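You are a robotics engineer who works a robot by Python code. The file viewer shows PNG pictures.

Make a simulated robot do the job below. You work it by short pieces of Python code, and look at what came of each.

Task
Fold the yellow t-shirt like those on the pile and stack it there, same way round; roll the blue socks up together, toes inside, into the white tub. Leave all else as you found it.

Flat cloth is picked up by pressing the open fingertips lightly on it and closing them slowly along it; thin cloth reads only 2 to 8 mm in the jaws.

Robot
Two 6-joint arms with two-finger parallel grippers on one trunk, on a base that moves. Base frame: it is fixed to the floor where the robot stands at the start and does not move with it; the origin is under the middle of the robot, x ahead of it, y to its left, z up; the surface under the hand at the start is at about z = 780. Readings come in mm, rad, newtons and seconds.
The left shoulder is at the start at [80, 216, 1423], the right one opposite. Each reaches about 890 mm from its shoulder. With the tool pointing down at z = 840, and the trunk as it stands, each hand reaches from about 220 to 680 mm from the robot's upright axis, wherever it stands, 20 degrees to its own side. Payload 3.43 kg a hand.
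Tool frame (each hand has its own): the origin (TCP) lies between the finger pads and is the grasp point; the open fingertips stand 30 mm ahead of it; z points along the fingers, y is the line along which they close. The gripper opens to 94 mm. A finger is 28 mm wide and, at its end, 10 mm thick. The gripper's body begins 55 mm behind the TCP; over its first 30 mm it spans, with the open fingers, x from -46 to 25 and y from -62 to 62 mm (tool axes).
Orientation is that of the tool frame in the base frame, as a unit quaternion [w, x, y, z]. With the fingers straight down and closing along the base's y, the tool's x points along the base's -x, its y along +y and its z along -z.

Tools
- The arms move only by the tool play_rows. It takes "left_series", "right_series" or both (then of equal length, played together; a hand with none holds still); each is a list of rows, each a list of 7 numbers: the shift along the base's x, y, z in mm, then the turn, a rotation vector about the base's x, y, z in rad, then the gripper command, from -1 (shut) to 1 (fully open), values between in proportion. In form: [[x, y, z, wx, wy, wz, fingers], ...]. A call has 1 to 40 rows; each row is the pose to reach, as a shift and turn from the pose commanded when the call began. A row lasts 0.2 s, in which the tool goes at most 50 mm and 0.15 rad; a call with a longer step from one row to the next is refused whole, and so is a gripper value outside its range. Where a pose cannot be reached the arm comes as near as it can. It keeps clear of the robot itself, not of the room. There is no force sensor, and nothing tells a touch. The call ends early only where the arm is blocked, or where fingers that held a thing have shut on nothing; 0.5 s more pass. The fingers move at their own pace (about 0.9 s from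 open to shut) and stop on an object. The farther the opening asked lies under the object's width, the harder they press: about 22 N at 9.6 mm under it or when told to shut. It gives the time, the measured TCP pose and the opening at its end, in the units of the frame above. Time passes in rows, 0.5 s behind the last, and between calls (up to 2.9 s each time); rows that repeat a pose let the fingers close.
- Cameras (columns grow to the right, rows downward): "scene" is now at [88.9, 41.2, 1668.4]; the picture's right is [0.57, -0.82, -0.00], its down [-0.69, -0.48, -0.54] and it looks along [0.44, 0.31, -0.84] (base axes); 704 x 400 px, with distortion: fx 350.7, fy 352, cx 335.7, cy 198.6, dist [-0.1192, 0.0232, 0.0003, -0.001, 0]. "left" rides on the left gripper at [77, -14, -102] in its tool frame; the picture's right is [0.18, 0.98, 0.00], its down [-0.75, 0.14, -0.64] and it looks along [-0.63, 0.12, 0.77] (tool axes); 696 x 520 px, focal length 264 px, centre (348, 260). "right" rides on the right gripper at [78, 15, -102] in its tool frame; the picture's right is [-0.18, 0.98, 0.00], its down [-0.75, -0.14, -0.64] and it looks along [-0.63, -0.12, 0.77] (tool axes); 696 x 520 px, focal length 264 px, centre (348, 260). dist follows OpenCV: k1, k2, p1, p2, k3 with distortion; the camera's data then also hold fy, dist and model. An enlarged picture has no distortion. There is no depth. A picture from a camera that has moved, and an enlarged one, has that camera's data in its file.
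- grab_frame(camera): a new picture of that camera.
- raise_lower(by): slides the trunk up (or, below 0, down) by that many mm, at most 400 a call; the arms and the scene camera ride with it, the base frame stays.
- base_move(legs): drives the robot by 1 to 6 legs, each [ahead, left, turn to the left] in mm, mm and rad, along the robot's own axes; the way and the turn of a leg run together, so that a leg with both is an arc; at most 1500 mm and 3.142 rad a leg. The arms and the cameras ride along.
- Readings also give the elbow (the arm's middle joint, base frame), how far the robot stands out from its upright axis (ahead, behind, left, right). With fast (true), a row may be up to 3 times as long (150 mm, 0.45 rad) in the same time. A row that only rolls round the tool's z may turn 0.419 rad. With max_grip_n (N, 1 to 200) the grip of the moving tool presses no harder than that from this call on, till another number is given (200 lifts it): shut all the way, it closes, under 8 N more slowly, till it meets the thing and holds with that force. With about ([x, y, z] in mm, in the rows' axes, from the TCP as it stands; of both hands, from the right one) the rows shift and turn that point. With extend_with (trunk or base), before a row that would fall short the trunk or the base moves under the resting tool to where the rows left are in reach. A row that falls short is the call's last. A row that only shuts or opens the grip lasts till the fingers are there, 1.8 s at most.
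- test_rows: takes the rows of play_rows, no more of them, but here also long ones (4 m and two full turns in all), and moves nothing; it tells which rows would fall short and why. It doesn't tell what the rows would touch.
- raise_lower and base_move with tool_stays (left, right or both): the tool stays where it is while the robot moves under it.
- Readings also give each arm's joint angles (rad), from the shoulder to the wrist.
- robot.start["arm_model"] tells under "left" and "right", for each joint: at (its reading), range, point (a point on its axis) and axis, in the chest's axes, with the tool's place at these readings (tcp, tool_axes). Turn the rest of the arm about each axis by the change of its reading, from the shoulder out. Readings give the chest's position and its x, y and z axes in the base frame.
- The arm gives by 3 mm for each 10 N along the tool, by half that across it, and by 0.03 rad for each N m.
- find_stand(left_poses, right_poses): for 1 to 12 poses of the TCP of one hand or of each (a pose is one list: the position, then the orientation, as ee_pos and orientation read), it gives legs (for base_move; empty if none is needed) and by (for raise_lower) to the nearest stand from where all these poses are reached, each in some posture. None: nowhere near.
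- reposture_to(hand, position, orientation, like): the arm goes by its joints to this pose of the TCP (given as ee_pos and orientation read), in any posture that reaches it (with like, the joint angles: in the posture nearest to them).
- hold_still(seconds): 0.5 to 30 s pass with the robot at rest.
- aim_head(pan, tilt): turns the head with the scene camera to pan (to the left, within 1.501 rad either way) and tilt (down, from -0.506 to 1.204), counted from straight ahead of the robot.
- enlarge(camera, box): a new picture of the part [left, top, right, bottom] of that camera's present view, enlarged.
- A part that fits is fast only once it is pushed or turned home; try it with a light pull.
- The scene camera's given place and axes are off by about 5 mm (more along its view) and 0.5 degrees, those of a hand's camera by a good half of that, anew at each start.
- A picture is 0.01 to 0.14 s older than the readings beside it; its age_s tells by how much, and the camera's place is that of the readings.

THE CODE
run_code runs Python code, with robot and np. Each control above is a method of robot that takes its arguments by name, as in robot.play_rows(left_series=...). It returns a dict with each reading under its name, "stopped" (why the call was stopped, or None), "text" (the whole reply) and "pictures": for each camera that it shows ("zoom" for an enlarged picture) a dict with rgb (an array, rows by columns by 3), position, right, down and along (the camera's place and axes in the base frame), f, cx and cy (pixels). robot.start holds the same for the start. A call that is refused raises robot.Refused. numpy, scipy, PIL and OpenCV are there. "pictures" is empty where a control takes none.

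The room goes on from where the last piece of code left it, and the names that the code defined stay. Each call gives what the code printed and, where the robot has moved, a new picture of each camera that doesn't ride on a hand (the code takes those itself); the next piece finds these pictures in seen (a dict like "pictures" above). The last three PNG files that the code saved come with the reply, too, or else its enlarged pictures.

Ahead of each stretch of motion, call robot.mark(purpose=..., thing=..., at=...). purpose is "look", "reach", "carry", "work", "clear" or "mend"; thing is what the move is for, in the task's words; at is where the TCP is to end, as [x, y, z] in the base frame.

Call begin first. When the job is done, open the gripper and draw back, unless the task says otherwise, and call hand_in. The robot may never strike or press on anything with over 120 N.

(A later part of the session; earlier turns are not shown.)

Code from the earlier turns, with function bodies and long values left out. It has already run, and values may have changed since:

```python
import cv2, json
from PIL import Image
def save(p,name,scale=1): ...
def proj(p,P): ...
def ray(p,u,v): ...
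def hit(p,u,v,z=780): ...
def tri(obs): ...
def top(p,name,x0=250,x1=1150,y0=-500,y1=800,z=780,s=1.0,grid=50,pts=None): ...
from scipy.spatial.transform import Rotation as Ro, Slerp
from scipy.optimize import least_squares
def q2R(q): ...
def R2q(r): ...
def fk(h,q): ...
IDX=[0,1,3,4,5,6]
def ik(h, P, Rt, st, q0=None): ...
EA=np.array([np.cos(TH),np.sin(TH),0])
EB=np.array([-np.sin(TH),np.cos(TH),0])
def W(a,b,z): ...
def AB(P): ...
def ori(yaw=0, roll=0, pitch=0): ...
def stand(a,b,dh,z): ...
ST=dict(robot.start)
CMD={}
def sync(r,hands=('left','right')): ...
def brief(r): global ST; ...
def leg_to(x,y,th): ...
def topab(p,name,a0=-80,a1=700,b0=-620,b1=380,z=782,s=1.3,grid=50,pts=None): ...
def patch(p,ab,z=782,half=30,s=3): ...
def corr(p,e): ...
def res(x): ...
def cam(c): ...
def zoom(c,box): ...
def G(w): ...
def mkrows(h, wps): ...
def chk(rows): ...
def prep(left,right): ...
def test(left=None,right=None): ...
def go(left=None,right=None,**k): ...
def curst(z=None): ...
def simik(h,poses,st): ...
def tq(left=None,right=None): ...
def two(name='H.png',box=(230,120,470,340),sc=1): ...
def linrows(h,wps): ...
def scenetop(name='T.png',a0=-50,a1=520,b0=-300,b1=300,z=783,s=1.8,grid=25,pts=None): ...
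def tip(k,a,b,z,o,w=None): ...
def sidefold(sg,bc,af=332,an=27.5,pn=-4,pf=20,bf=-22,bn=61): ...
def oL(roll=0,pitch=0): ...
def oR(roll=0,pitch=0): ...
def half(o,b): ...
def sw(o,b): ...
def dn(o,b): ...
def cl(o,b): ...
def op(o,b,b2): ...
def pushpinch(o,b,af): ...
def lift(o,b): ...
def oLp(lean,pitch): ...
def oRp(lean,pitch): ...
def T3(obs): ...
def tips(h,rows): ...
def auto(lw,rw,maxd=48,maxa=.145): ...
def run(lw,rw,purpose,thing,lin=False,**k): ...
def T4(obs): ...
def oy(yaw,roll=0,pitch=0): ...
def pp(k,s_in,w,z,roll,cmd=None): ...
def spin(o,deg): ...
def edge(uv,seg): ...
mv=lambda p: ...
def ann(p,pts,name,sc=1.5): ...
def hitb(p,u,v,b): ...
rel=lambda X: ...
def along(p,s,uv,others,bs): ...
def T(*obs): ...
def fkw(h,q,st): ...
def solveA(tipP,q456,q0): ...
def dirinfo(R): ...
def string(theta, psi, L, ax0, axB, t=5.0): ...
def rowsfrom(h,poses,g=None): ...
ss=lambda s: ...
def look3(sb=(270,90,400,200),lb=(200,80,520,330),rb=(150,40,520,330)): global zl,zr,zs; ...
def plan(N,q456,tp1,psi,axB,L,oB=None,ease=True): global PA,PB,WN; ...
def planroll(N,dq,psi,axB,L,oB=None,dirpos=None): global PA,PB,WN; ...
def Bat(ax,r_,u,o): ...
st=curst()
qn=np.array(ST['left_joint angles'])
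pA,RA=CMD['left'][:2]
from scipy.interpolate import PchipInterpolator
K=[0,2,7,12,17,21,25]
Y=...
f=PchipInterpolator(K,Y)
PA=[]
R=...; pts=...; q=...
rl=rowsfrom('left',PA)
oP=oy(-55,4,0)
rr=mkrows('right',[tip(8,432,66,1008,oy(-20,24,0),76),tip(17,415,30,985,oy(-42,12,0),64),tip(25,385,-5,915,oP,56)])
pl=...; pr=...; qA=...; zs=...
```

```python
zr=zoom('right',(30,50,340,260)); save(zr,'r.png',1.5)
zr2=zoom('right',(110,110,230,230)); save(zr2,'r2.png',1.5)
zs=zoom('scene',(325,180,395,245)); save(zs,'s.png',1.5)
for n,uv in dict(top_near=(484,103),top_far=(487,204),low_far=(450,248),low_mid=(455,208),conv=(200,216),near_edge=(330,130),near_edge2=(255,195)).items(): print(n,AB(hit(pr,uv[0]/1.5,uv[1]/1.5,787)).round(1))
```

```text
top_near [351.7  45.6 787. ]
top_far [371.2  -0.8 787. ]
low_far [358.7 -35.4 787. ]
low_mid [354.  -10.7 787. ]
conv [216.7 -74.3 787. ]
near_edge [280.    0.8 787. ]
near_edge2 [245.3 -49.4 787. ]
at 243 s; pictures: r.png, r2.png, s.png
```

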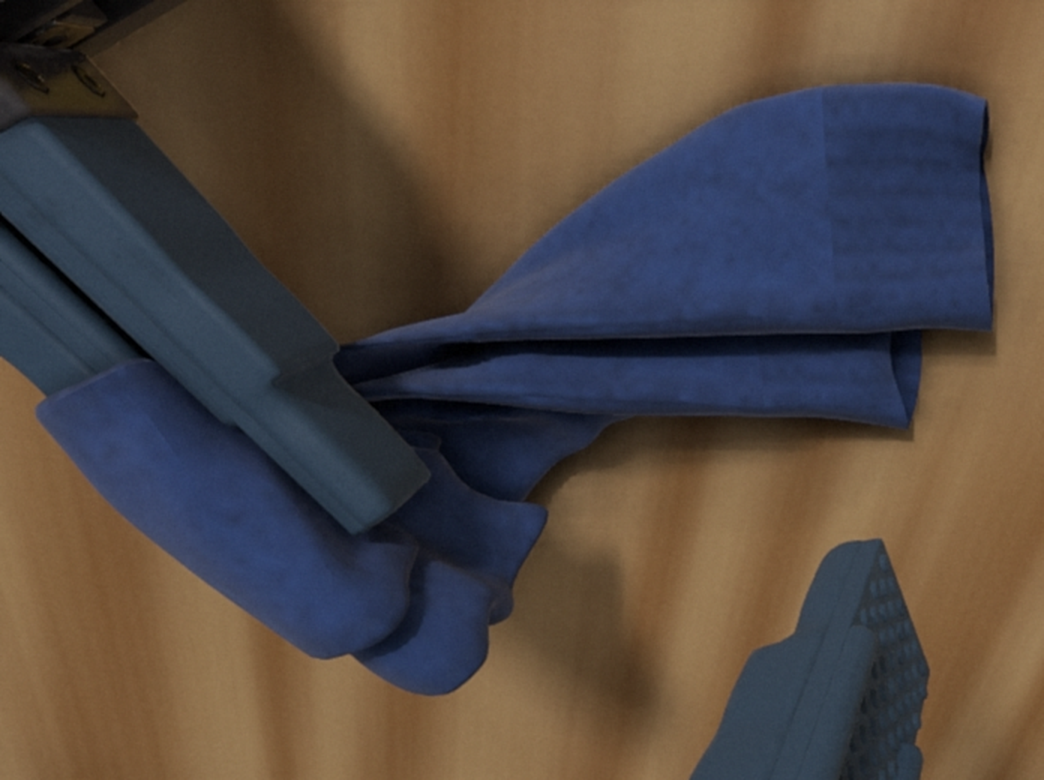

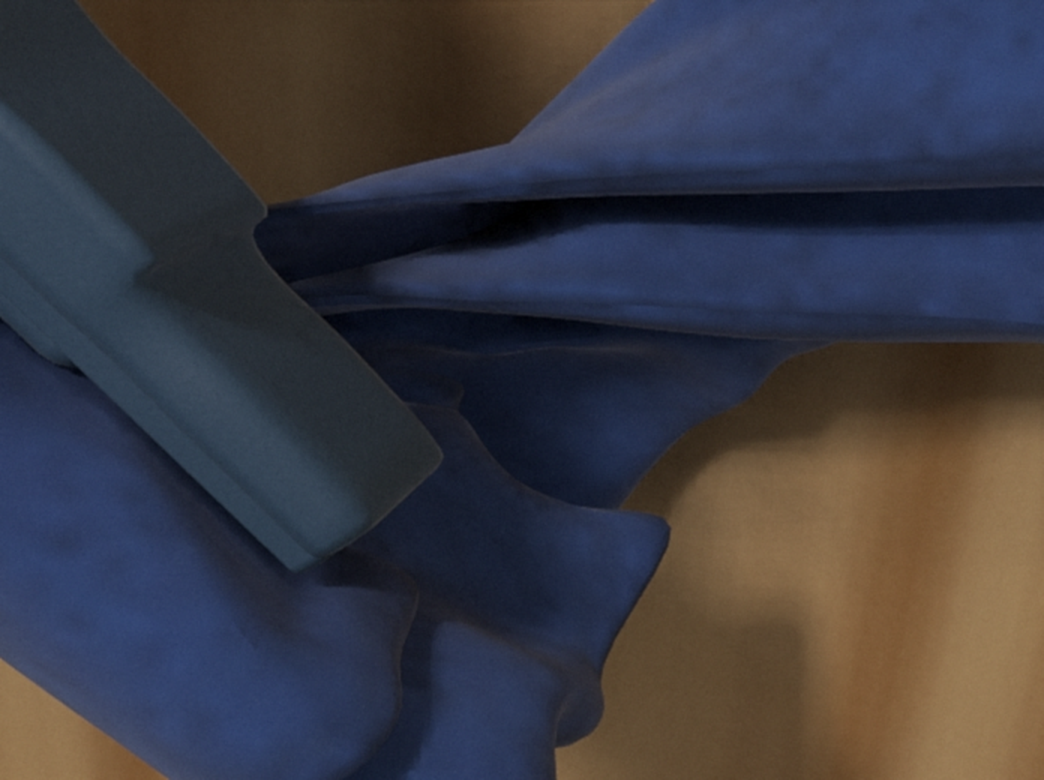

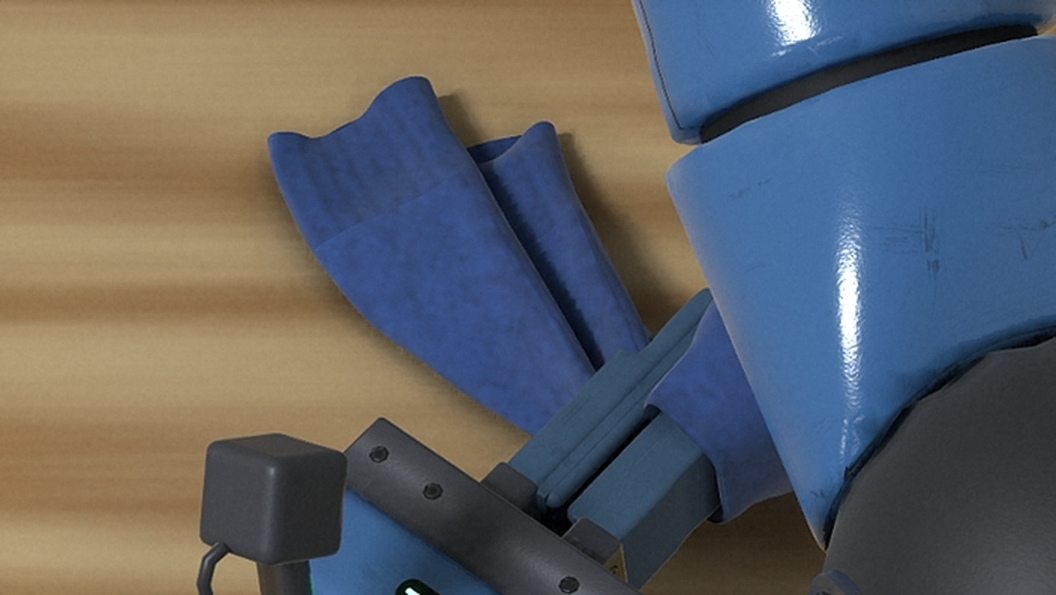

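```python
P1=T((zs,272,133),(zr,987,100)); P2=T((zs,425,78),(zr,993,328)); P3=T((zs,549,123),(zr,910,427)); P4=T((zs,313,251),(zr,822,90)); P5=T((zs,466,170),(zr,828,335))
for p in (P1,P2,P3,P4,P5): print(p)
img=np.array(Image.fromarray(zr['rgb'].astype(np.uint8)).resize((1044,780)))
u=np.array([np.cos(np.radians(23)),np.sin(np.radians(23))]); n=np.array([-u[1],u[0]])
c=np.array([314,-12.])
for s in (-1,1):
    pts=[c+u*s*(19+d)+n*e for d,e in ((0,-14),(0,14),(10,14),(10,-14))]
    uv=np.array([proj(zr,W(p[0],p[1],788))*1.5 for p in pts]).astype(np.int32); cv2.polylines(img,[uv],True,(255,255,0),1)
Image.fromarray(img).save('r.png')
oK=oy(113,0,0)
simik('right',[(tip(0,370,-5,900,oy(y,0,0))[1],oy(y,0,0)) for y in (-20,30,80)]+[(tip(0,*c,782,oK)[1],oK)],curst())
```

```text
(array([352.1,  44.4, 787. ]), [[-2.7, 0.5], [-0.9, 3.9]])
(array([371.6,  -1.4, 786.6]), [[-0.2, 0.2], [-0.0, 0.2]])
(array([359.3, -37.8, 781.5]), [[0.4, -0.1], [-0.1, -0.5]])
(array([315.5,  31.3, 782. ]), [[0.4, 0.1], [0.0, -0.6]])
(array([331.2, -13.7, 801.8]), [[4.8, -2.1], [-0.3, -6.5]])
   right [370.  -5. 930.] e 0.0 [-0.31  0.69  1.21 -0.   -1.9   0.66] elb [  73. -100. 1066.] wr [ 370.   -5. 1135.]
   right [370.  -5. 930.] e 0.0 [-0.31  0.69  1.21 -0.   -1.9  -0.21] elb [  73. -100. 1066.] wr [ 370.   -5. 1135.]
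   right [370.  -5. 930.] e 0.0 [-0.31  0.69  1.21 -0.   -1.9  -1.09] elb [  73. -100. 1066.] wr [ 370.   -5. 1135.]
   right [314. -12. 812.] e 0.0 [-0.33  0.47  1.22 -0.   -1.69 -1.64] elb [  12. -116. 1015.] wr [ 314.  -12. 1017.]
at 243 s; pictures: r.png
```

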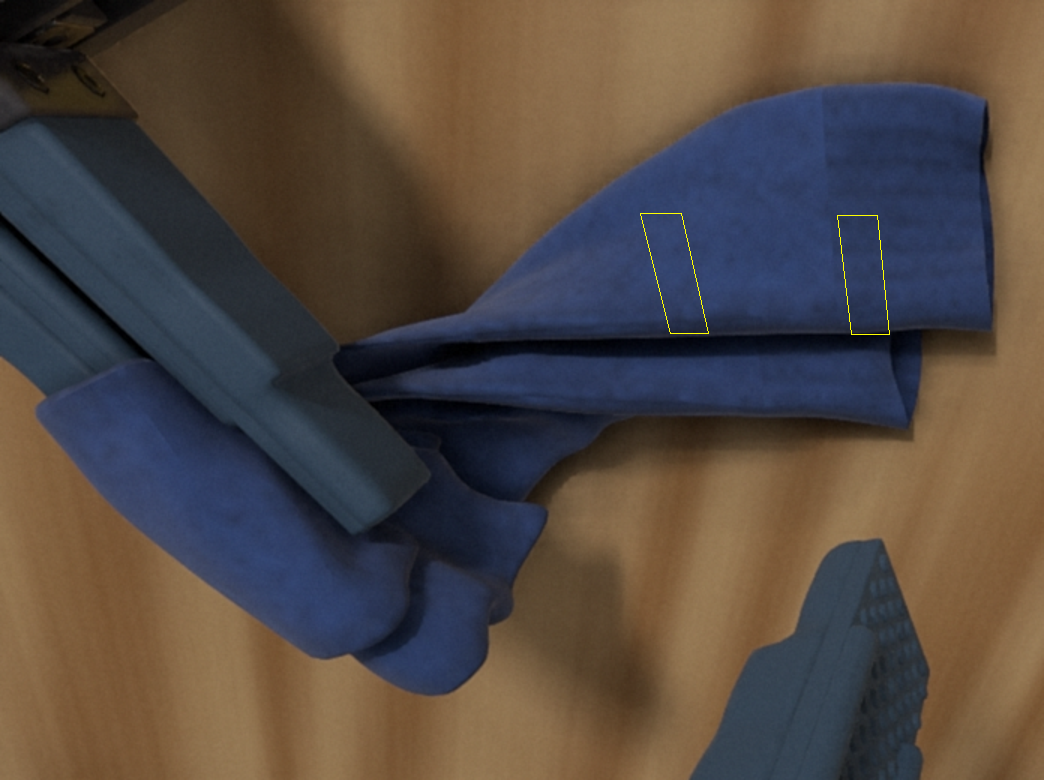

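```python
c=np.array([318.3,-14.5]); N=22
p0,R0,g0=CMD['right']; tp0=AB(p0+30*R0.apply([0,0,1]))
w=np.minimum(1,np.minimum(np.arange(1,N+1),np.arange(N,0,-1))/1.5); S=np.cumsum(w)/w.sum()
f=PchipInterpolator([0,12,19,22,24],[tp0,[355,-10,880],[322,-14,826],[*c,796],[*c,781.5]])
PB=[];g=[]
for k in range(1,25):
    s=S[min(k,N)-1]; o=oy(-55+168*s,4*(1-s),0); PB.append((tip(0,*f(k),o)[1],o)); g.append(G(56-17*min(1,k/15)))
rr=rowsfrom('right',PB,g); print(chk(rr),robot.test_rows(right_series=rr.tolist())['text'][:200])
robot.mark(purpose='mend',thing='blue socks (cuffs)',at=PB[-1][0].round().tolist())
r=go(None,rr)
zr=zoom('right',(220,110,470,330)); save(zr,'r.png',1.5)
zl=zoom('left',(0,120,420,360)); save(zl,'l.png',1.5)
```

```text
(np.float64(10.7), np.float64(0.137)) every row is in reach
t 248.4 stopped None robot [166.5, 265.3, 0.162] chest z 1321.6
  left AB [225.7 -60.2 853.2] w 6.8 q [-0.602, -0.098, 0.0, 1.443, 2.599, -0.274, 0.726] elb [-171.  251.  957.]
  right AB [317.9 -14.  815.6] w 38.6 q [-0.328, 0.483, 0.0, 1.21, 0.0, -1.695, -1.651] elb [  15. -116. 1018.]
  err right [-0.5  0.4  4.1] [ 0.  -0.   0.2]
at 249 s; pictures: scene, r.png, l.png
```

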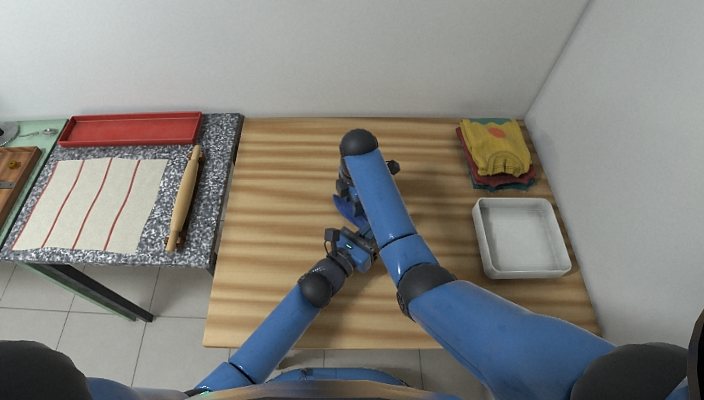

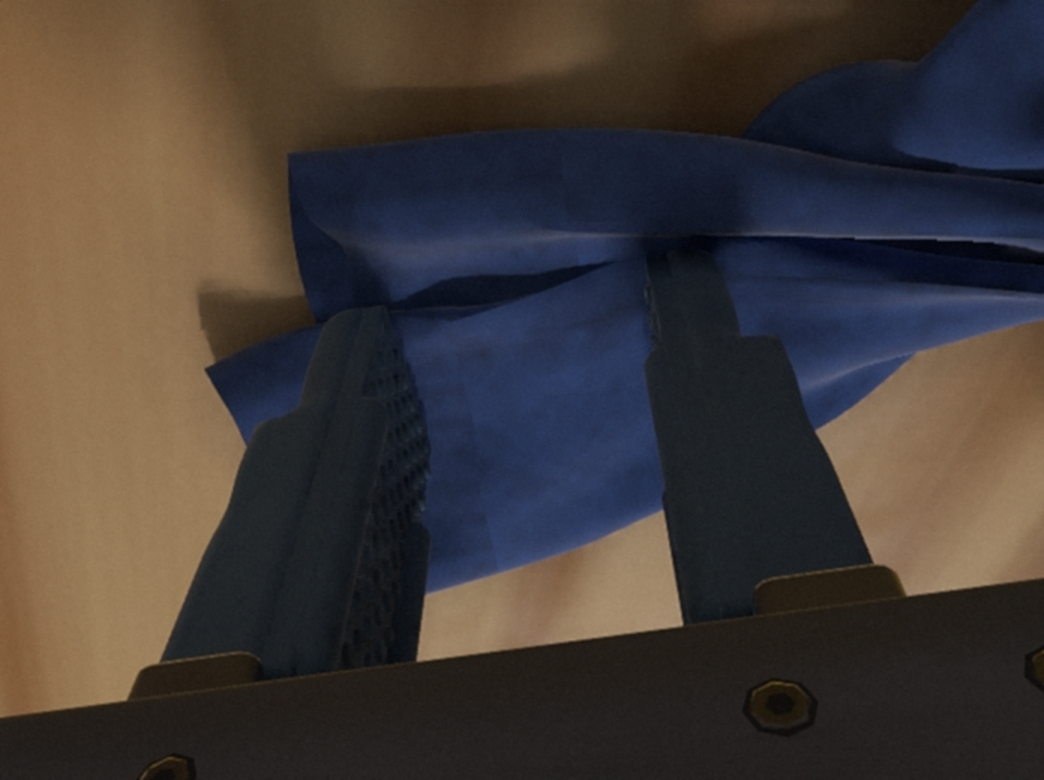

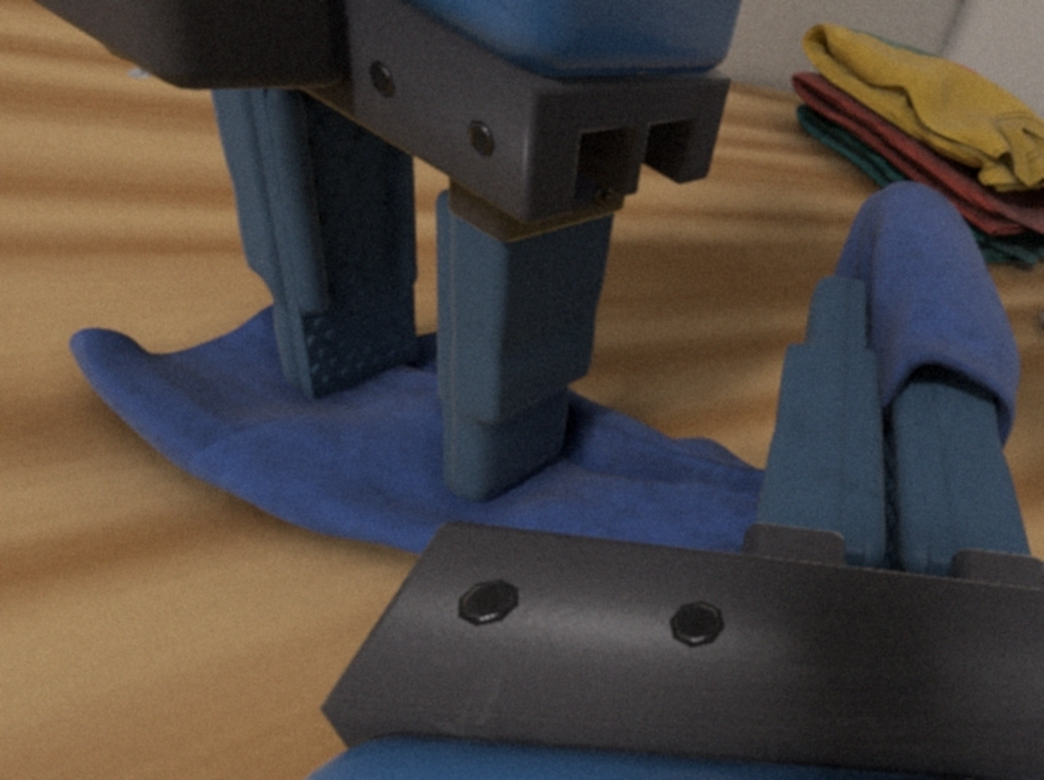

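```python
o=CMD['right'][1]
rw=[tip(1,*c,782,o,35),tip(7,*c,782.5,o,8),tip(8,*c,782.5,o,0),tip(10,*c,782.5,o,0)]
r=run(None,rw,'mend','blue socks (cuffs)',lin=True)
zr=zoom('right',(220,110,470,330)); save(zr,'r.png',1.5)
zl=zoom('left',(0,120,420,360)); save(zl,'l.png',1.5)
```

```text
t 252.8 stopped None robot [166.5, 265.3, 0.162] chest z 1321.4
  left AB [226.3 -60.2 853. ] w 6.8 q [-0.602, -0.098, 0.0, 1.443, 2.597, -0.272, 0.726] elb [-171.  251.  957.]
  right AB [318.4 -13.7 815.8] w 5.9 q [-0.33, 0.483, 0.0, 1.213, -0.002, -1.696, -1.648] elb [  15. -116. 1018.]
  err right [-0.1  0.8  3.3] [-0.1 -0.1  0. ]
at 254 s; pictures: scene, r.png, l.png
```

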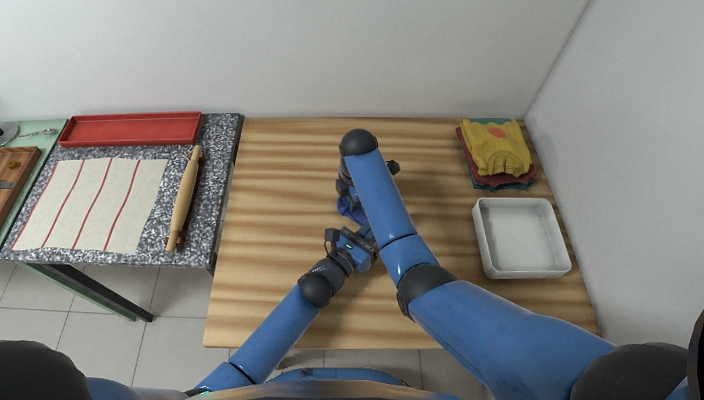

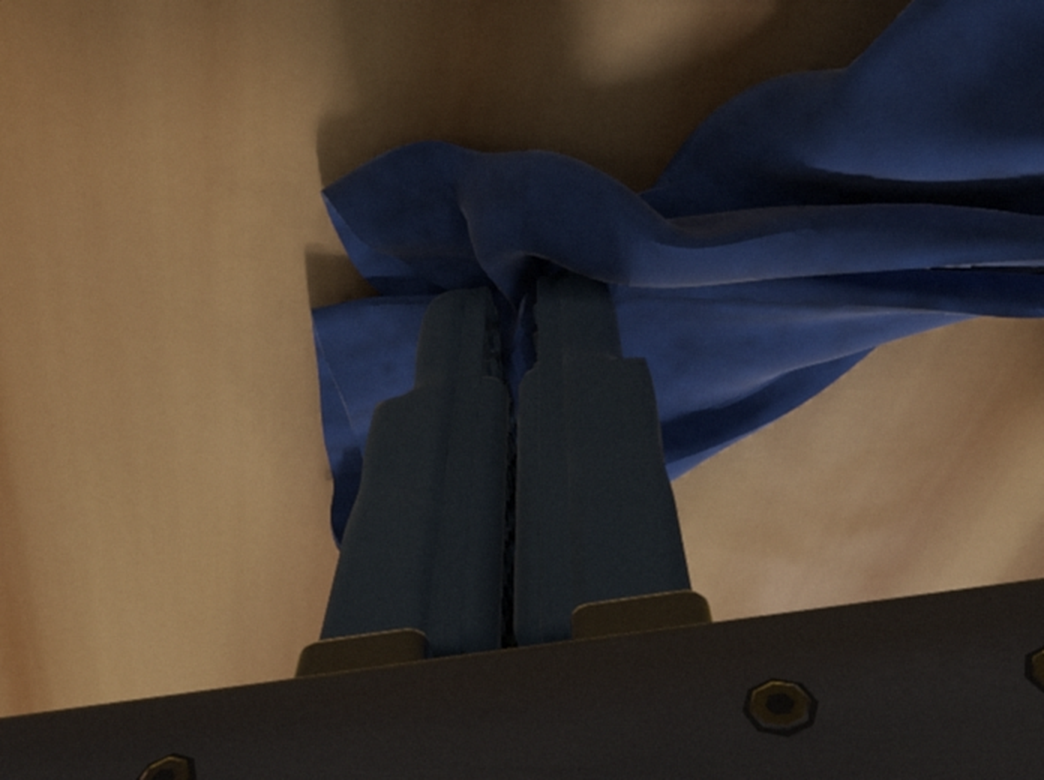

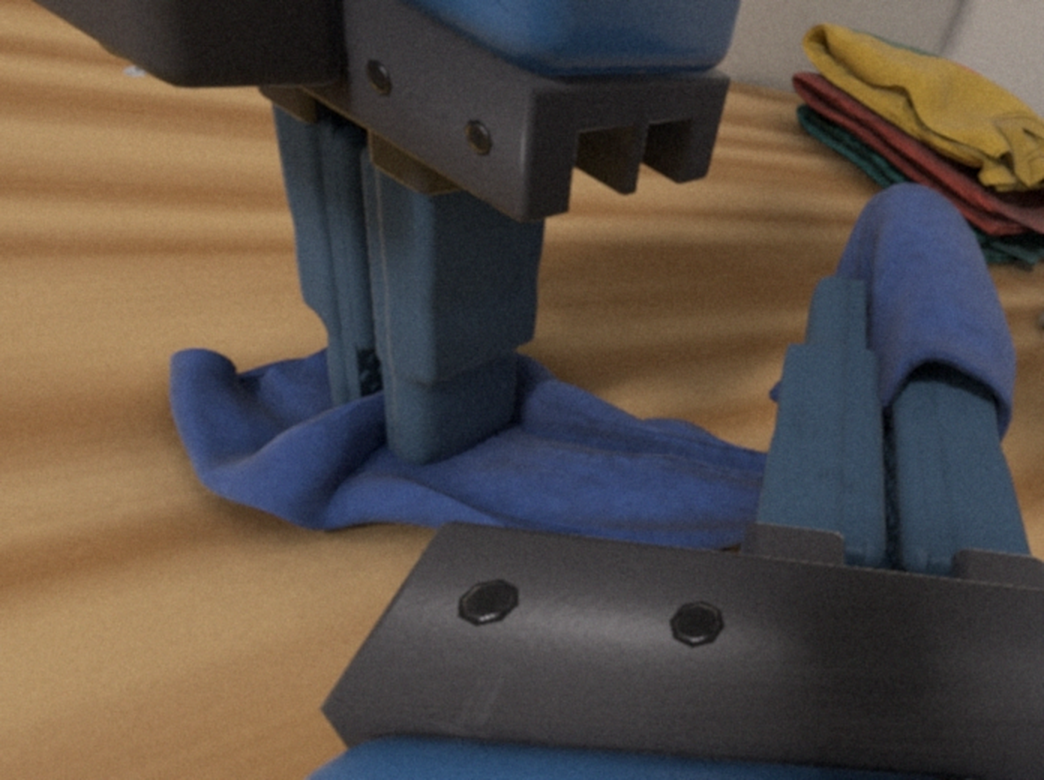

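```python
ANC=np.array([0,0,29.])
pA,RA=CMD['left'][:2]; pB,RB=CMD['right'][:2]; yw,el,th0,z,rt,upv=dirinfo(RA); tpA=pA+30*z
d=pB+RB.apply(ANC)+[0,0,3]-tpA; print('B in A frame',d@z,d@rt,d@upv,th0)
def fitLpsi(th,ax,r_,u_,psi0):
    r=least_squares(lambda x:string(th,x[0],x[1],-36,ax)[0]-[r_,u_],[psi0,180]); return r.x
print(fitLpsi(th0,d@z,d@rt,d@upv,245))
psi0,L0=fitLpsi(th0,d@z,d@rt,d@upv,245); ax0=d@z
N=24; K=[0,3,8,14,20,24]
Y=np.array([[*AB(tpA),qA[5],qA[6],psi0,L0,ax0,113,0],
            [255,-81,856,-.29,.62,psi0+12,L0-4,ax0,108,0],
            [278,-74,868,-.27,.2,psi0+42,L0-8,-4,72,2],
            [312,-62,878,-.25,-.4,psi0+70,L0-8,-10,22,8],
            [340,-52,880,-.24,-.8,psi0+85,L0-4,-15,-24,14],
            [345,-50,880,-.24,-.86,psi0+88,L0-2,-16,-36,15]])
f=PchipInterpolator(K,Y); q=qA.copy(); PA=[];PB=[]
def tiltB(yaw,t,hd=50):  # fingers lean by t deg toward heading hd
    ax=np.sin(np.radians(hd))*EA-np.cos(np.radians(hd))*EB
    return Ro.from_rotvec(ax*np.radians(t))*oy(yaw,0,0)
print(np.round([tiltB(0,15).apply([0,0,1])@e for e in (EA,EB)],2))
for k in range(1,N+1):
    y=f(k); tp=W(*y[:3]); q,p,R,pts=solveA(tp,(2.6,y[3],y[4]),q); yw,el,th,z,rt,upv=dirinfo(R)
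    v,l=string(th,y[5],y[6],-36,y[7]); an=tp+z*y[7]+rt*v[0]+upv*v[1]; o=tiltB(y[8],y[9])
    PA.append((p,R)); PB.append((an-o.apply(ANC),o))
    if k%2==0: print(k,np.round([yw,el,th,y[5],l]),v.round(),'Btip',AB(an).round(),'camA',AB(p+R.apply([77,-14,-102])).round(),'camB',AB(PB[-1][0]+o.apply([78,15,-102])).round())
rl,rr=rowsfrom('left',PA),rowsfrom('right',PB)
print(chk(rl),chk(rr),robot.test_rows(left_series=rl.tolist(),right_series=rr.tolist())['text'][:300])
simik('right',PB[3::4],curst())
```

```text
B in A frame 2.4089757101361746 -95.95633060017603 -65.55890064497655 11.143554790189995
[245.4383 182.5184]
[0.17 0.2 ]
2 [-43.   1.   8. 253. 125.] [-100.  -50.] Btip [323. -11. 804.] camA [171.  27. 926.] camB [337. -89. 935.]
4 [-42.   2.   2. 263. 123.] [-104.  -31.] Btip [330.  -5. 827.] camA [170.  22. 931.] camB [334. -85. 958.]
6 [-41.   2.  -8. 275. 122.] [-106.   -7.] Btip [337.   2. 856.] camA [169.  14. 937.] camB [319. -77. 986.]
8 [-40.   2. -19. 287. 121.] [-104.   15.] Btip [342.   8. 883.] camA [168.   4. 941.] camB [ 301.  -65. 1011.]
10 [-39.   2. -31. 298. 122.] [-100.   34.] Btip [347.  12. 906.] camA [168.  -6. 940.] camB [ 285.  -50. 1032.]
12 [-38.   2. -43. 308. 122.] [-94.  51.] Btip [351.  14. 926.] camA [169. -16. 936.] camB [ 273.  -32. 1049.]
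14 [-37.   2. -53. 315. 122.] [-88.  63.] Btip [355.  16. 941.] camA [173. -23. 929.] camB [ 266.  -13. 1062.]
16 [-36.   2. -63. 322. 124.] [-83.  74.] Btip [360.  17. 952.] camA [178. -29. 921.] camB [ 266.    8. 1073.]
18 [-35.   2. -71. 327. 125.] [-78.  83.] Btip [365.  19. 962.] camA [185. -33. 913.] camB [ 273.   28. 1085.]
20 [-35.   2. -76. 330. 127.] [-74.  89.] Btip [367.  19. 969.] camA [190. -35. 907.] camB [ 282.   40. 1094.]
22 [-35.   2. -79. 332. 128.] [-72.  93.] Btip [368.  19. 972.] camA [193. -35. 904.] camB [ 288.   47. 1100.]
24 [-34.   2. -80. 333. 129.] [-70.  95.] Btip [369.  19. 974.] camA [194. -35. 903.] camB [ 293.   51. 1103.]
(np.float64(6.3), np.float64(0.109)) (np.float64(15.6), np.float64(0.155)) every row is in reach
   right [330.  -5. 856.] e 0.0 [-0.34  0.53  1.25  0.   -1.79 -1.48] elb [  29. -109. 1029.] wr [ 330.   -6. 1061.]
   right [341.   7. 912.] e 0.0 [-0.34  0.59  1.33  0.02 -1.9  -0.91] elb [  44. -102. 1042.] wr [ 337.    2. 1117.]
   right [349.  12. 955.] e 0.0 [-0.34  0.62  1.42  0.06 -1.95 -0.32] elb [  52. -101. 1049.] wr [ 336.   -4. 1159.]
   right [357.  13. 981.] e 0.0 [-0.32  0.63  1.48  0.1  -1.96  0.27] elb [  56. -104. 1051.] wr [ 333.  -15. 1182.]
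   right [363.  14. 997.] e 0.0 [-0.3   0.63  1.52  0.14 -1.94  0.78] elb [  58. -108. 1052.] wr [ 331.  -24. 1196.]
   right [ 364.   13. 1002.] e 0.0 [-0.3   0.64  1.53  0.15 -1.95  0.99] elb [  59. -109. 1052.] wr [ 330.  -27. 1201.]
at 257 s; pictures: scene
```

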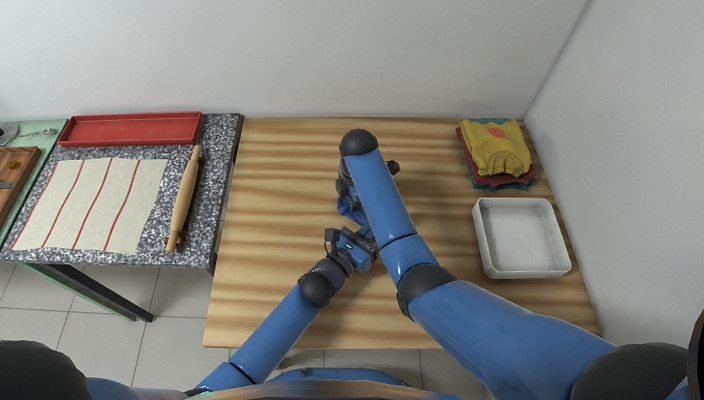

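```python
N=26; q=qA.copy(); PA=[];PB=[]
for k in range(1,N+1):
    y=f(k*24/N); tp=W(*y[:3]); q,p,R,pts=solveA(tp,(2.6,y[3],y[4]),q); yw,el,th,z,rt,upv=dirinfo(R)
    v,l=string(th,y[5],y[6],-36,y[7]); an=tp+z*y[7]+rt*v[0]+upv*v[1]; o=tiltB(y[8],y[9])
    PA.append((p,R)); PB.append((an-o.apply(ANC),o))
rl,rr=rowsfrom('left',PA),rowsfrom('right',PB); print(chk(rl),chk(rr))
robot.mark(purpose='mend',thing='blue socks',at=PB[-1][0].round().tolist())
r=go(rl,rr); qA=q.copy(); yO=y.copy()
zs=zoom('scene',(310,110,420,220)); save(zs,'s.png',1.5)
pl=cam('left'); save(pl,'l.png',1.5)
pr=cam('right'); save(pr,'r.png',1.5)
```

```text
(np.float64(5.9), np.float64(0.1)) (np.float64(14.4), np.float64(0.143))
t 262.3 stopped None robot [166.5, 265.3, 0.162] chest z 1321.4
  left AB [319.7 -32.4 880.3] w 6.5 q [-0.476, 0.056, 0.0, 1.349, 2.616, -0.232, -0.876] elb [-122.  225.  962.]
  right AB [ 364.7   13.7 1003. ] w 5.4 q [-0.298, 0.635, 0.0, 1.538, 0.15, -1.948, 0.991] elb [  59. -108. 1052.]
  err left [-0.7  0.5  1.4] [-0.  -0.   0.2]
  err right [0.5 0.5 0.5] [-0.1 -0.2  0.2]
at 264 s; pictures: scene, s.png, l.png, r.png
```

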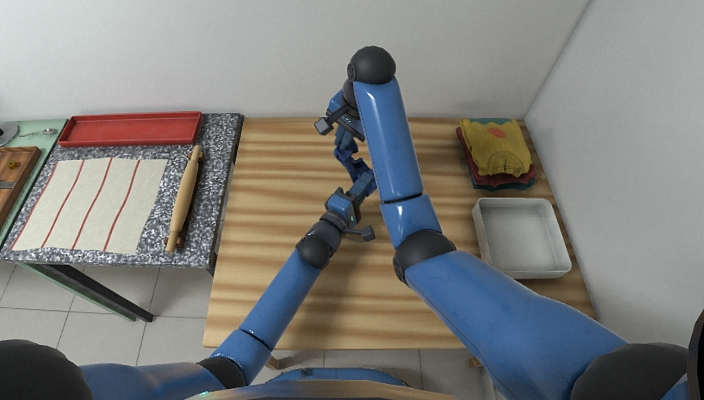

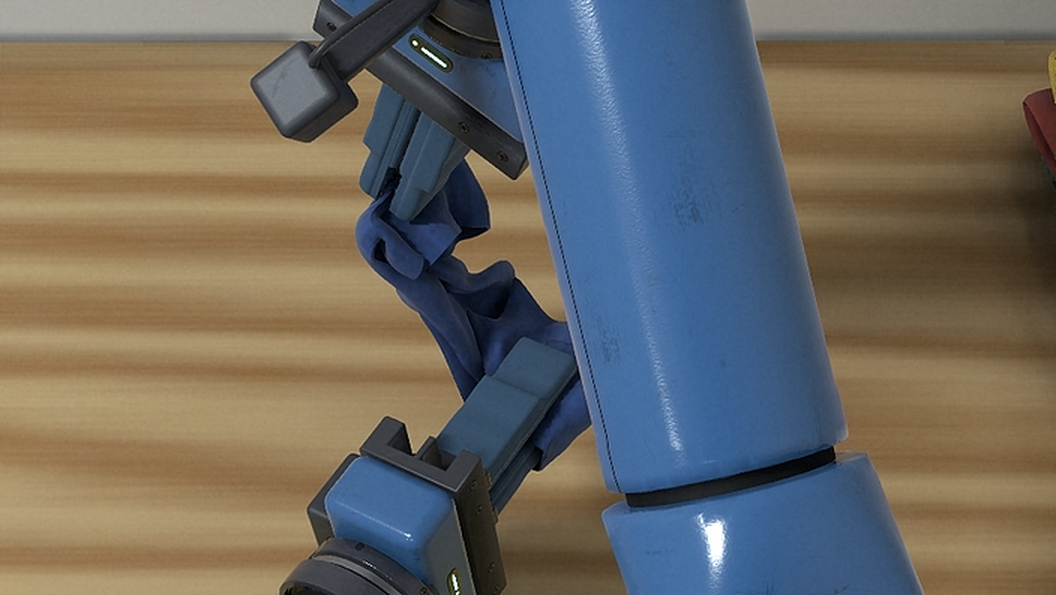

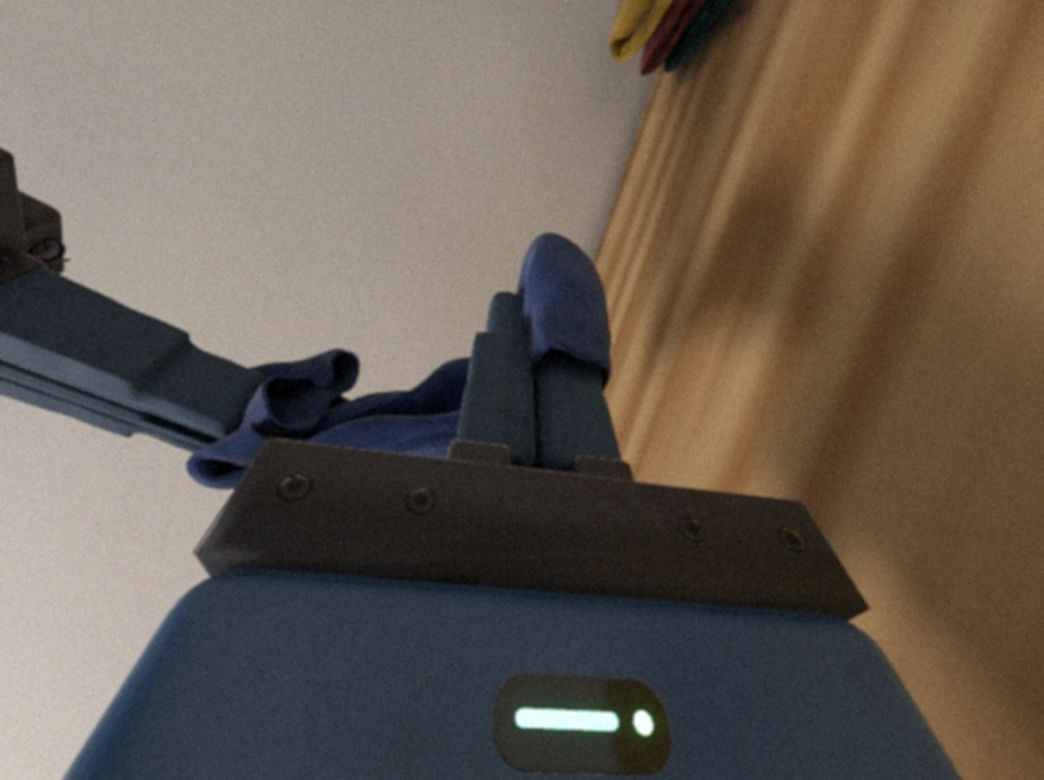

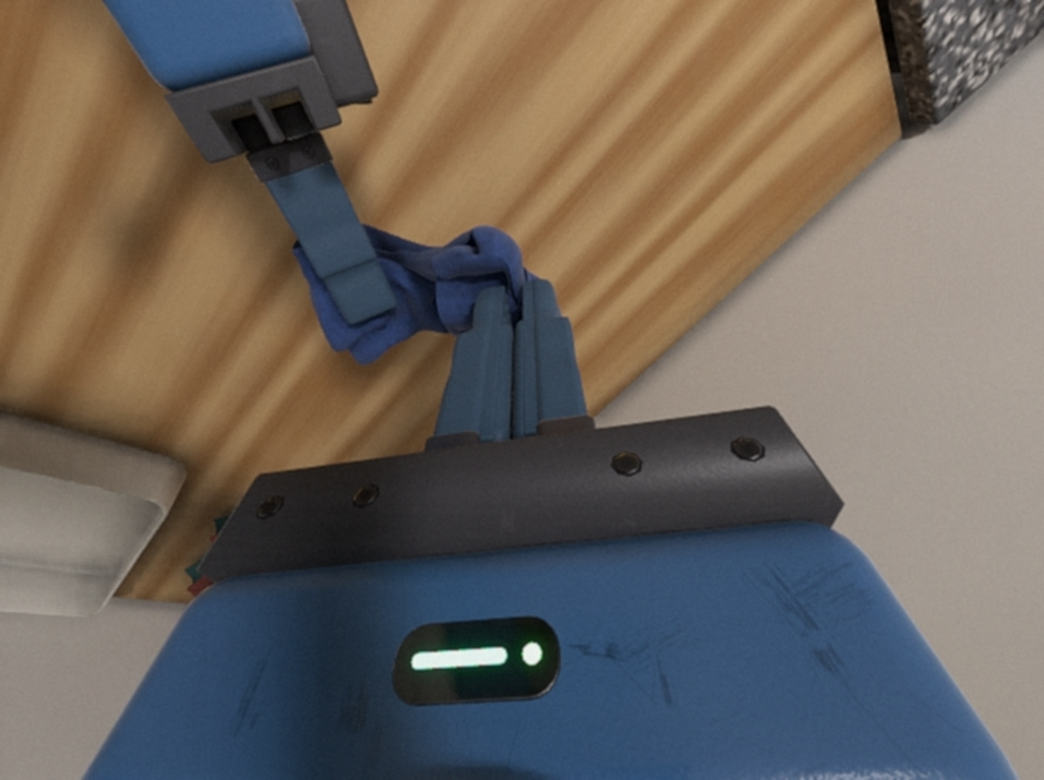

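```python
zs=zoom('scene',(328,135,388,195)); save(zs,'s.png',1.5)
zl=zoom('left',(110,140,420,340)); save(zl,'l.png',1.5)
zr=zoom('right',(180,120,380,260)); 
im=np.clip((zr['rgb']/255.)**.7*255,0,255); Image.fromarray(im.astype(np.uint8)).resize((1044,780),Image.LANCZOS).save('r.png')
im=np.clip((zs['rgb']/255.)**.7*255,0,255); Image.fromarray(im.astype(np.uint8)).resize((1056,595),Image.LANCZOS).save('s.png')
im=np.clip((zl['rgb']/255.)**.7*255,0,255); Image.fromarray(im.astype(np.uint8)).resize((1044,780),Image.LANCZOS).save('l.png')
```

```text
at 268 s; pictures: r.png, s.png, l.png
```

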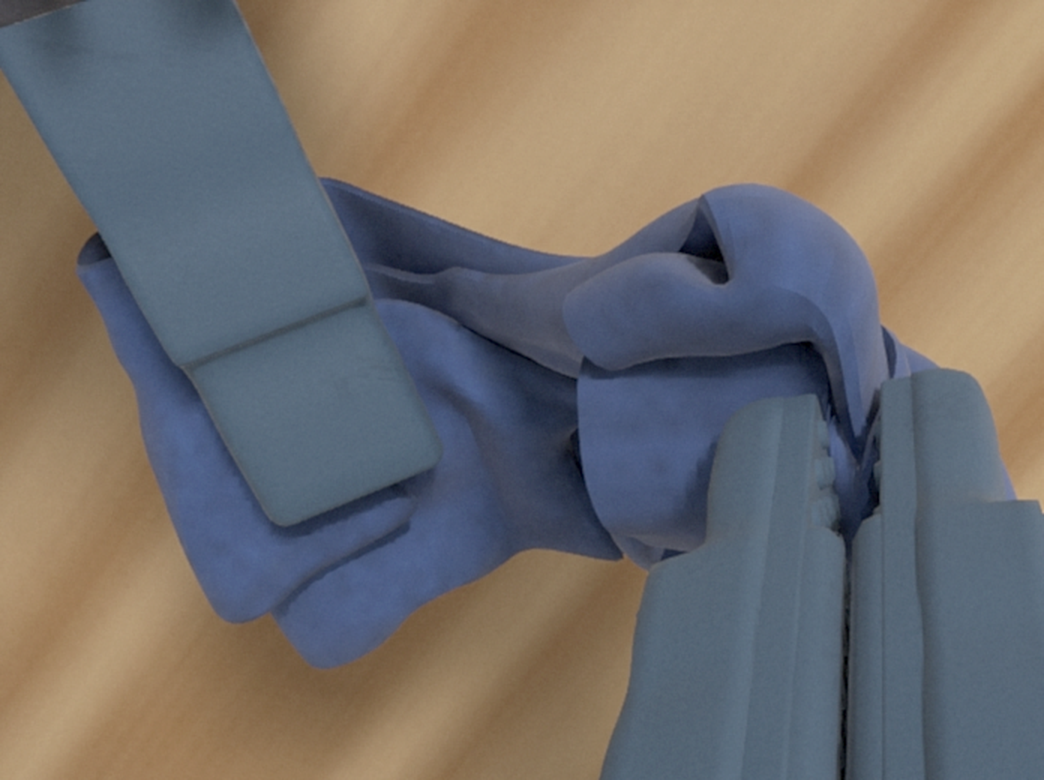

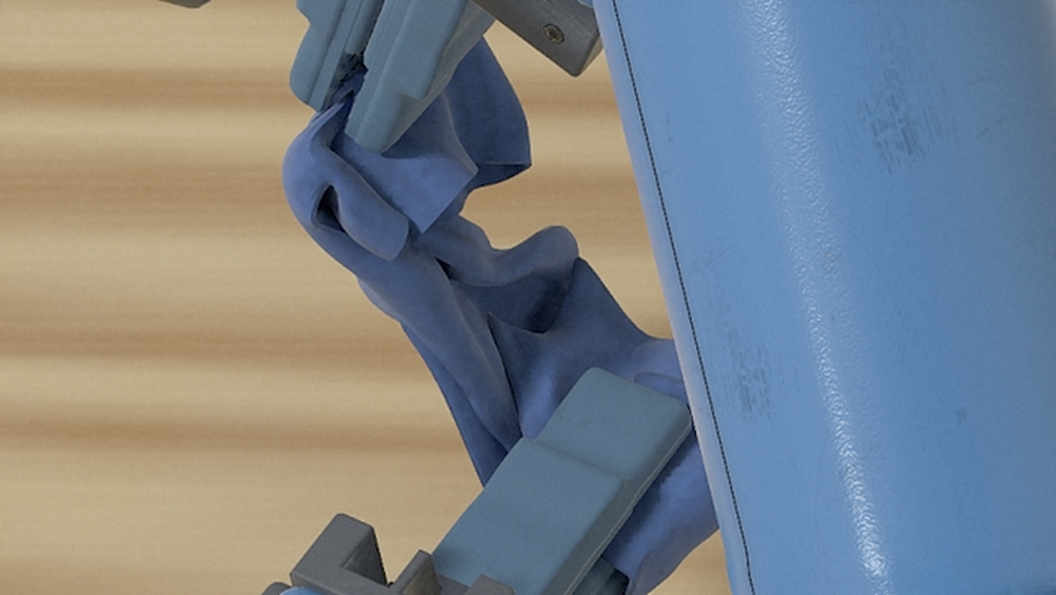

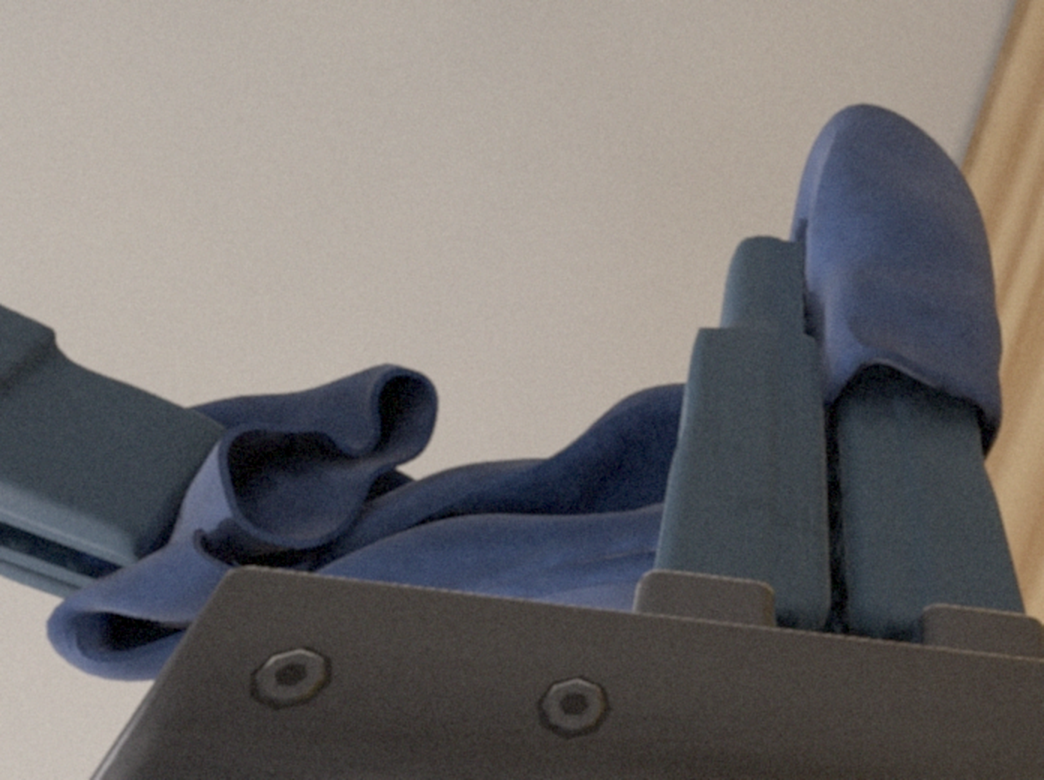

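```python
def orbit(N,y0,y1,mid=None):
    global PA,PB,qN
    w=np.minimum(1,np.minimum(np.arange(1,N+1),np.arange(N,0,-1))/2.); S=np.cumsum(w)/w.sum()
    q=qA.copy(); PA=[];PB=[]
    for i,s in enumerate(S):
        y=y0+(y1-y0)*s; tp=W(*y[:3]); q,p,R,pts=solveA(tp,(2.6,y[3],y[4]),q); yw,el,th,z,rt,upv=dirinfo(R)
        v,l=string(th,y[5],y[6],-36,y[7]); an=tp+z*y[7]+rt*v[0]+upv*v[1]; o=tiltB(y[8],y[9],54)
        PA.append((p,R)); PB.append((an-o.apply(ANC),o))
        if i%2==1: print(i,np.round([yw,el,th,y[5],l]),v.round(),'Btip',AB(an).round(),'camA',AB(p+R.apply([77,-14,-102])).round(),'camB',AB(PB[-1][0]+o.apply([78,15,-102])).round())
    qN=q; rl,rr=rowsfrom('left',PA),rowsfrom('right',PB)
    print(chk(rl),chk(rr),robot.test_rows(left_series=rl.tolist(),right_series=rr.tolist())['text'][:300])
    simik('right',PB[1::4]+PB[-1:],curst())
    return rl,rr
y1=np.array([365,-45,880,-.24,.15,415,182,-13,-34,38])
rl,rr=orbit(14,yO,y1)
```

```text
1 [-34.   2. -73. 343. 129.] [-48. 102.] Btip [359.   1. 981.] camA [198. -32. 911.] camB [ 280.   26. 1110.]
3 [-34.   2. -64. 355.  94.] [-30. 103.] Btip [352. -14. 982.] camA [204. -26. 922.] camB [ 268.    5. 1109.]
5 [-34.   2. -55. 368.  94.] [-10.  99.] Btip [344. -29. 978.] camA [212. -19. 931.] camB [ 256.  -17. 1103.]
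7 [-34.   2. -46. 380.  94.] [ 9. 90.] Btip [337. -45. 970.] camA [219. -11. 939.] camB [ 244.  -40. 1091.]
9 [-34.   2. -38. 393.  94.] [27. 77.] Btip [331. -60. 957.] camA [228.  -2. 945.] camB [ 234.  -61. 1075.]
11 [-33.   2. -29. 406.  62.] [36. 66.] Btip [330. -67. 946.] camA [237.   8. 950.] camB [ 228.  -74. 1060.]
13 [-33.   2. -22. 415.  62.] [40. 57.] Btip [331. -71. 937.] camA [244.  15. 953.] camB [ 225.  -82. 1048.]
(np.float64(1.5), np.float64(0.078)) (np.float64(15.2), np.float64(0.031)) every row is in reach
   right [ 354.   -6. 1009.] e 0.0 [-0.25  0.59  1.63  0.21 -1.98  0.98] elb [  50. -123. 1041.] wr [ 317.  -56. 1204.]
   right [ 337.  -39. 1004.] e 0.0 [-0.16  0.48  1.79  0.32 -1.93  0.93] elb [  22. -149. 1016.] wr [ 287. -108. 1191.]
   right [322. -72. 981.] e 0.0 [-0.05  0.35  1.87  0.44 -1.82  0.85] elb [ -17. -172.  993.] wr [ 258. -160. 1156.]
   right [320. -85. 960.] e 0.0 [ 0.01  0.27  1.87  0.53 -1.7   0.76] elb [ -42. -182.  982.] wr [ 246. -187. 1121.]
   right [320. -85. 960.] e 0.0 [ 0.01  0.27  1.87  0.53 -1.7   0.76] elb [ -42. -182.  982.] wr [ 246. -187. 1121.]
at 271 s; pictures: scene
```

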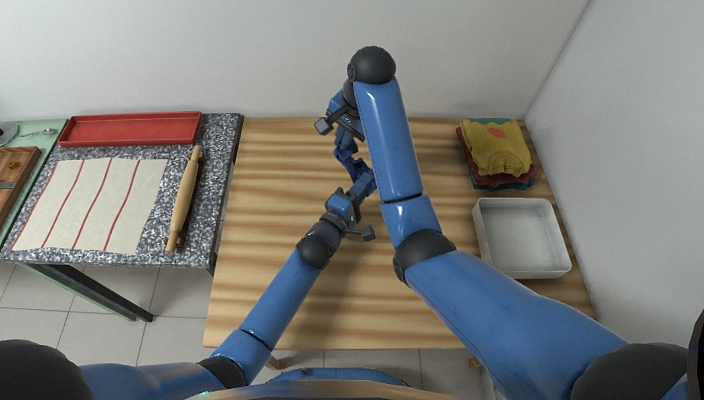

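```python
robot.mark(purpose='work',thing='blue socks',at=PB[-1][0].round().tolist())
r=go(rl,rr); qA=qN.copy(); yO=y1.copy()
def lookg(sb,lb,rb,g=.75):
    global zs,zl,zr
    zs=zoom('scene',sb); zl=zoom('left',lb); zr=zoom('right',rb)
    for p,nm in ((zs,'s.png'),(zl,'l.png'),(zr,'r.png')):
        im=Image.fromarray(np.clip((p['rgb']/255.)**g*255,0,255).astype(np.uint8)); im.resize((int(im.width*1.5),int(im.height*1.5)),Image.LANCZOS).save(nm)
uv=proj(cam('scene'),W(360,-45,885)); print(uv)
lookg((uv[0]-35,uv[1]-38,uv[0]+45,uv[1]+28),(200,60,520,320),(180,60,480,290))
```

```text
t 274.1 stopped None robot [166.5, 265.3, 0.162] chest z 1321.4
  left AB [338.8 -28.1 880.3] w 6.5 q [-0.457, 0.098, 0.0, 1.306, 2.621, -0.227, 0.134] elb [-108.  220.  964.]
  right AB [320.1 -84.8 960.3] w 5.1 q [0.012, 0.271, 0.0, 1.868, 0.531, -1.696, 0.768] elb [ -42. -182.  982.]
  err left [-1.2  0.3  1.2] [-0.2  0.2  0.4]
  err right [0.  0.4 0.5] [-0.1 -0.1 -0.2]
[368.2178 169.6814]
at 275 s; pictures: scene, s.png, l.png, r.png
```

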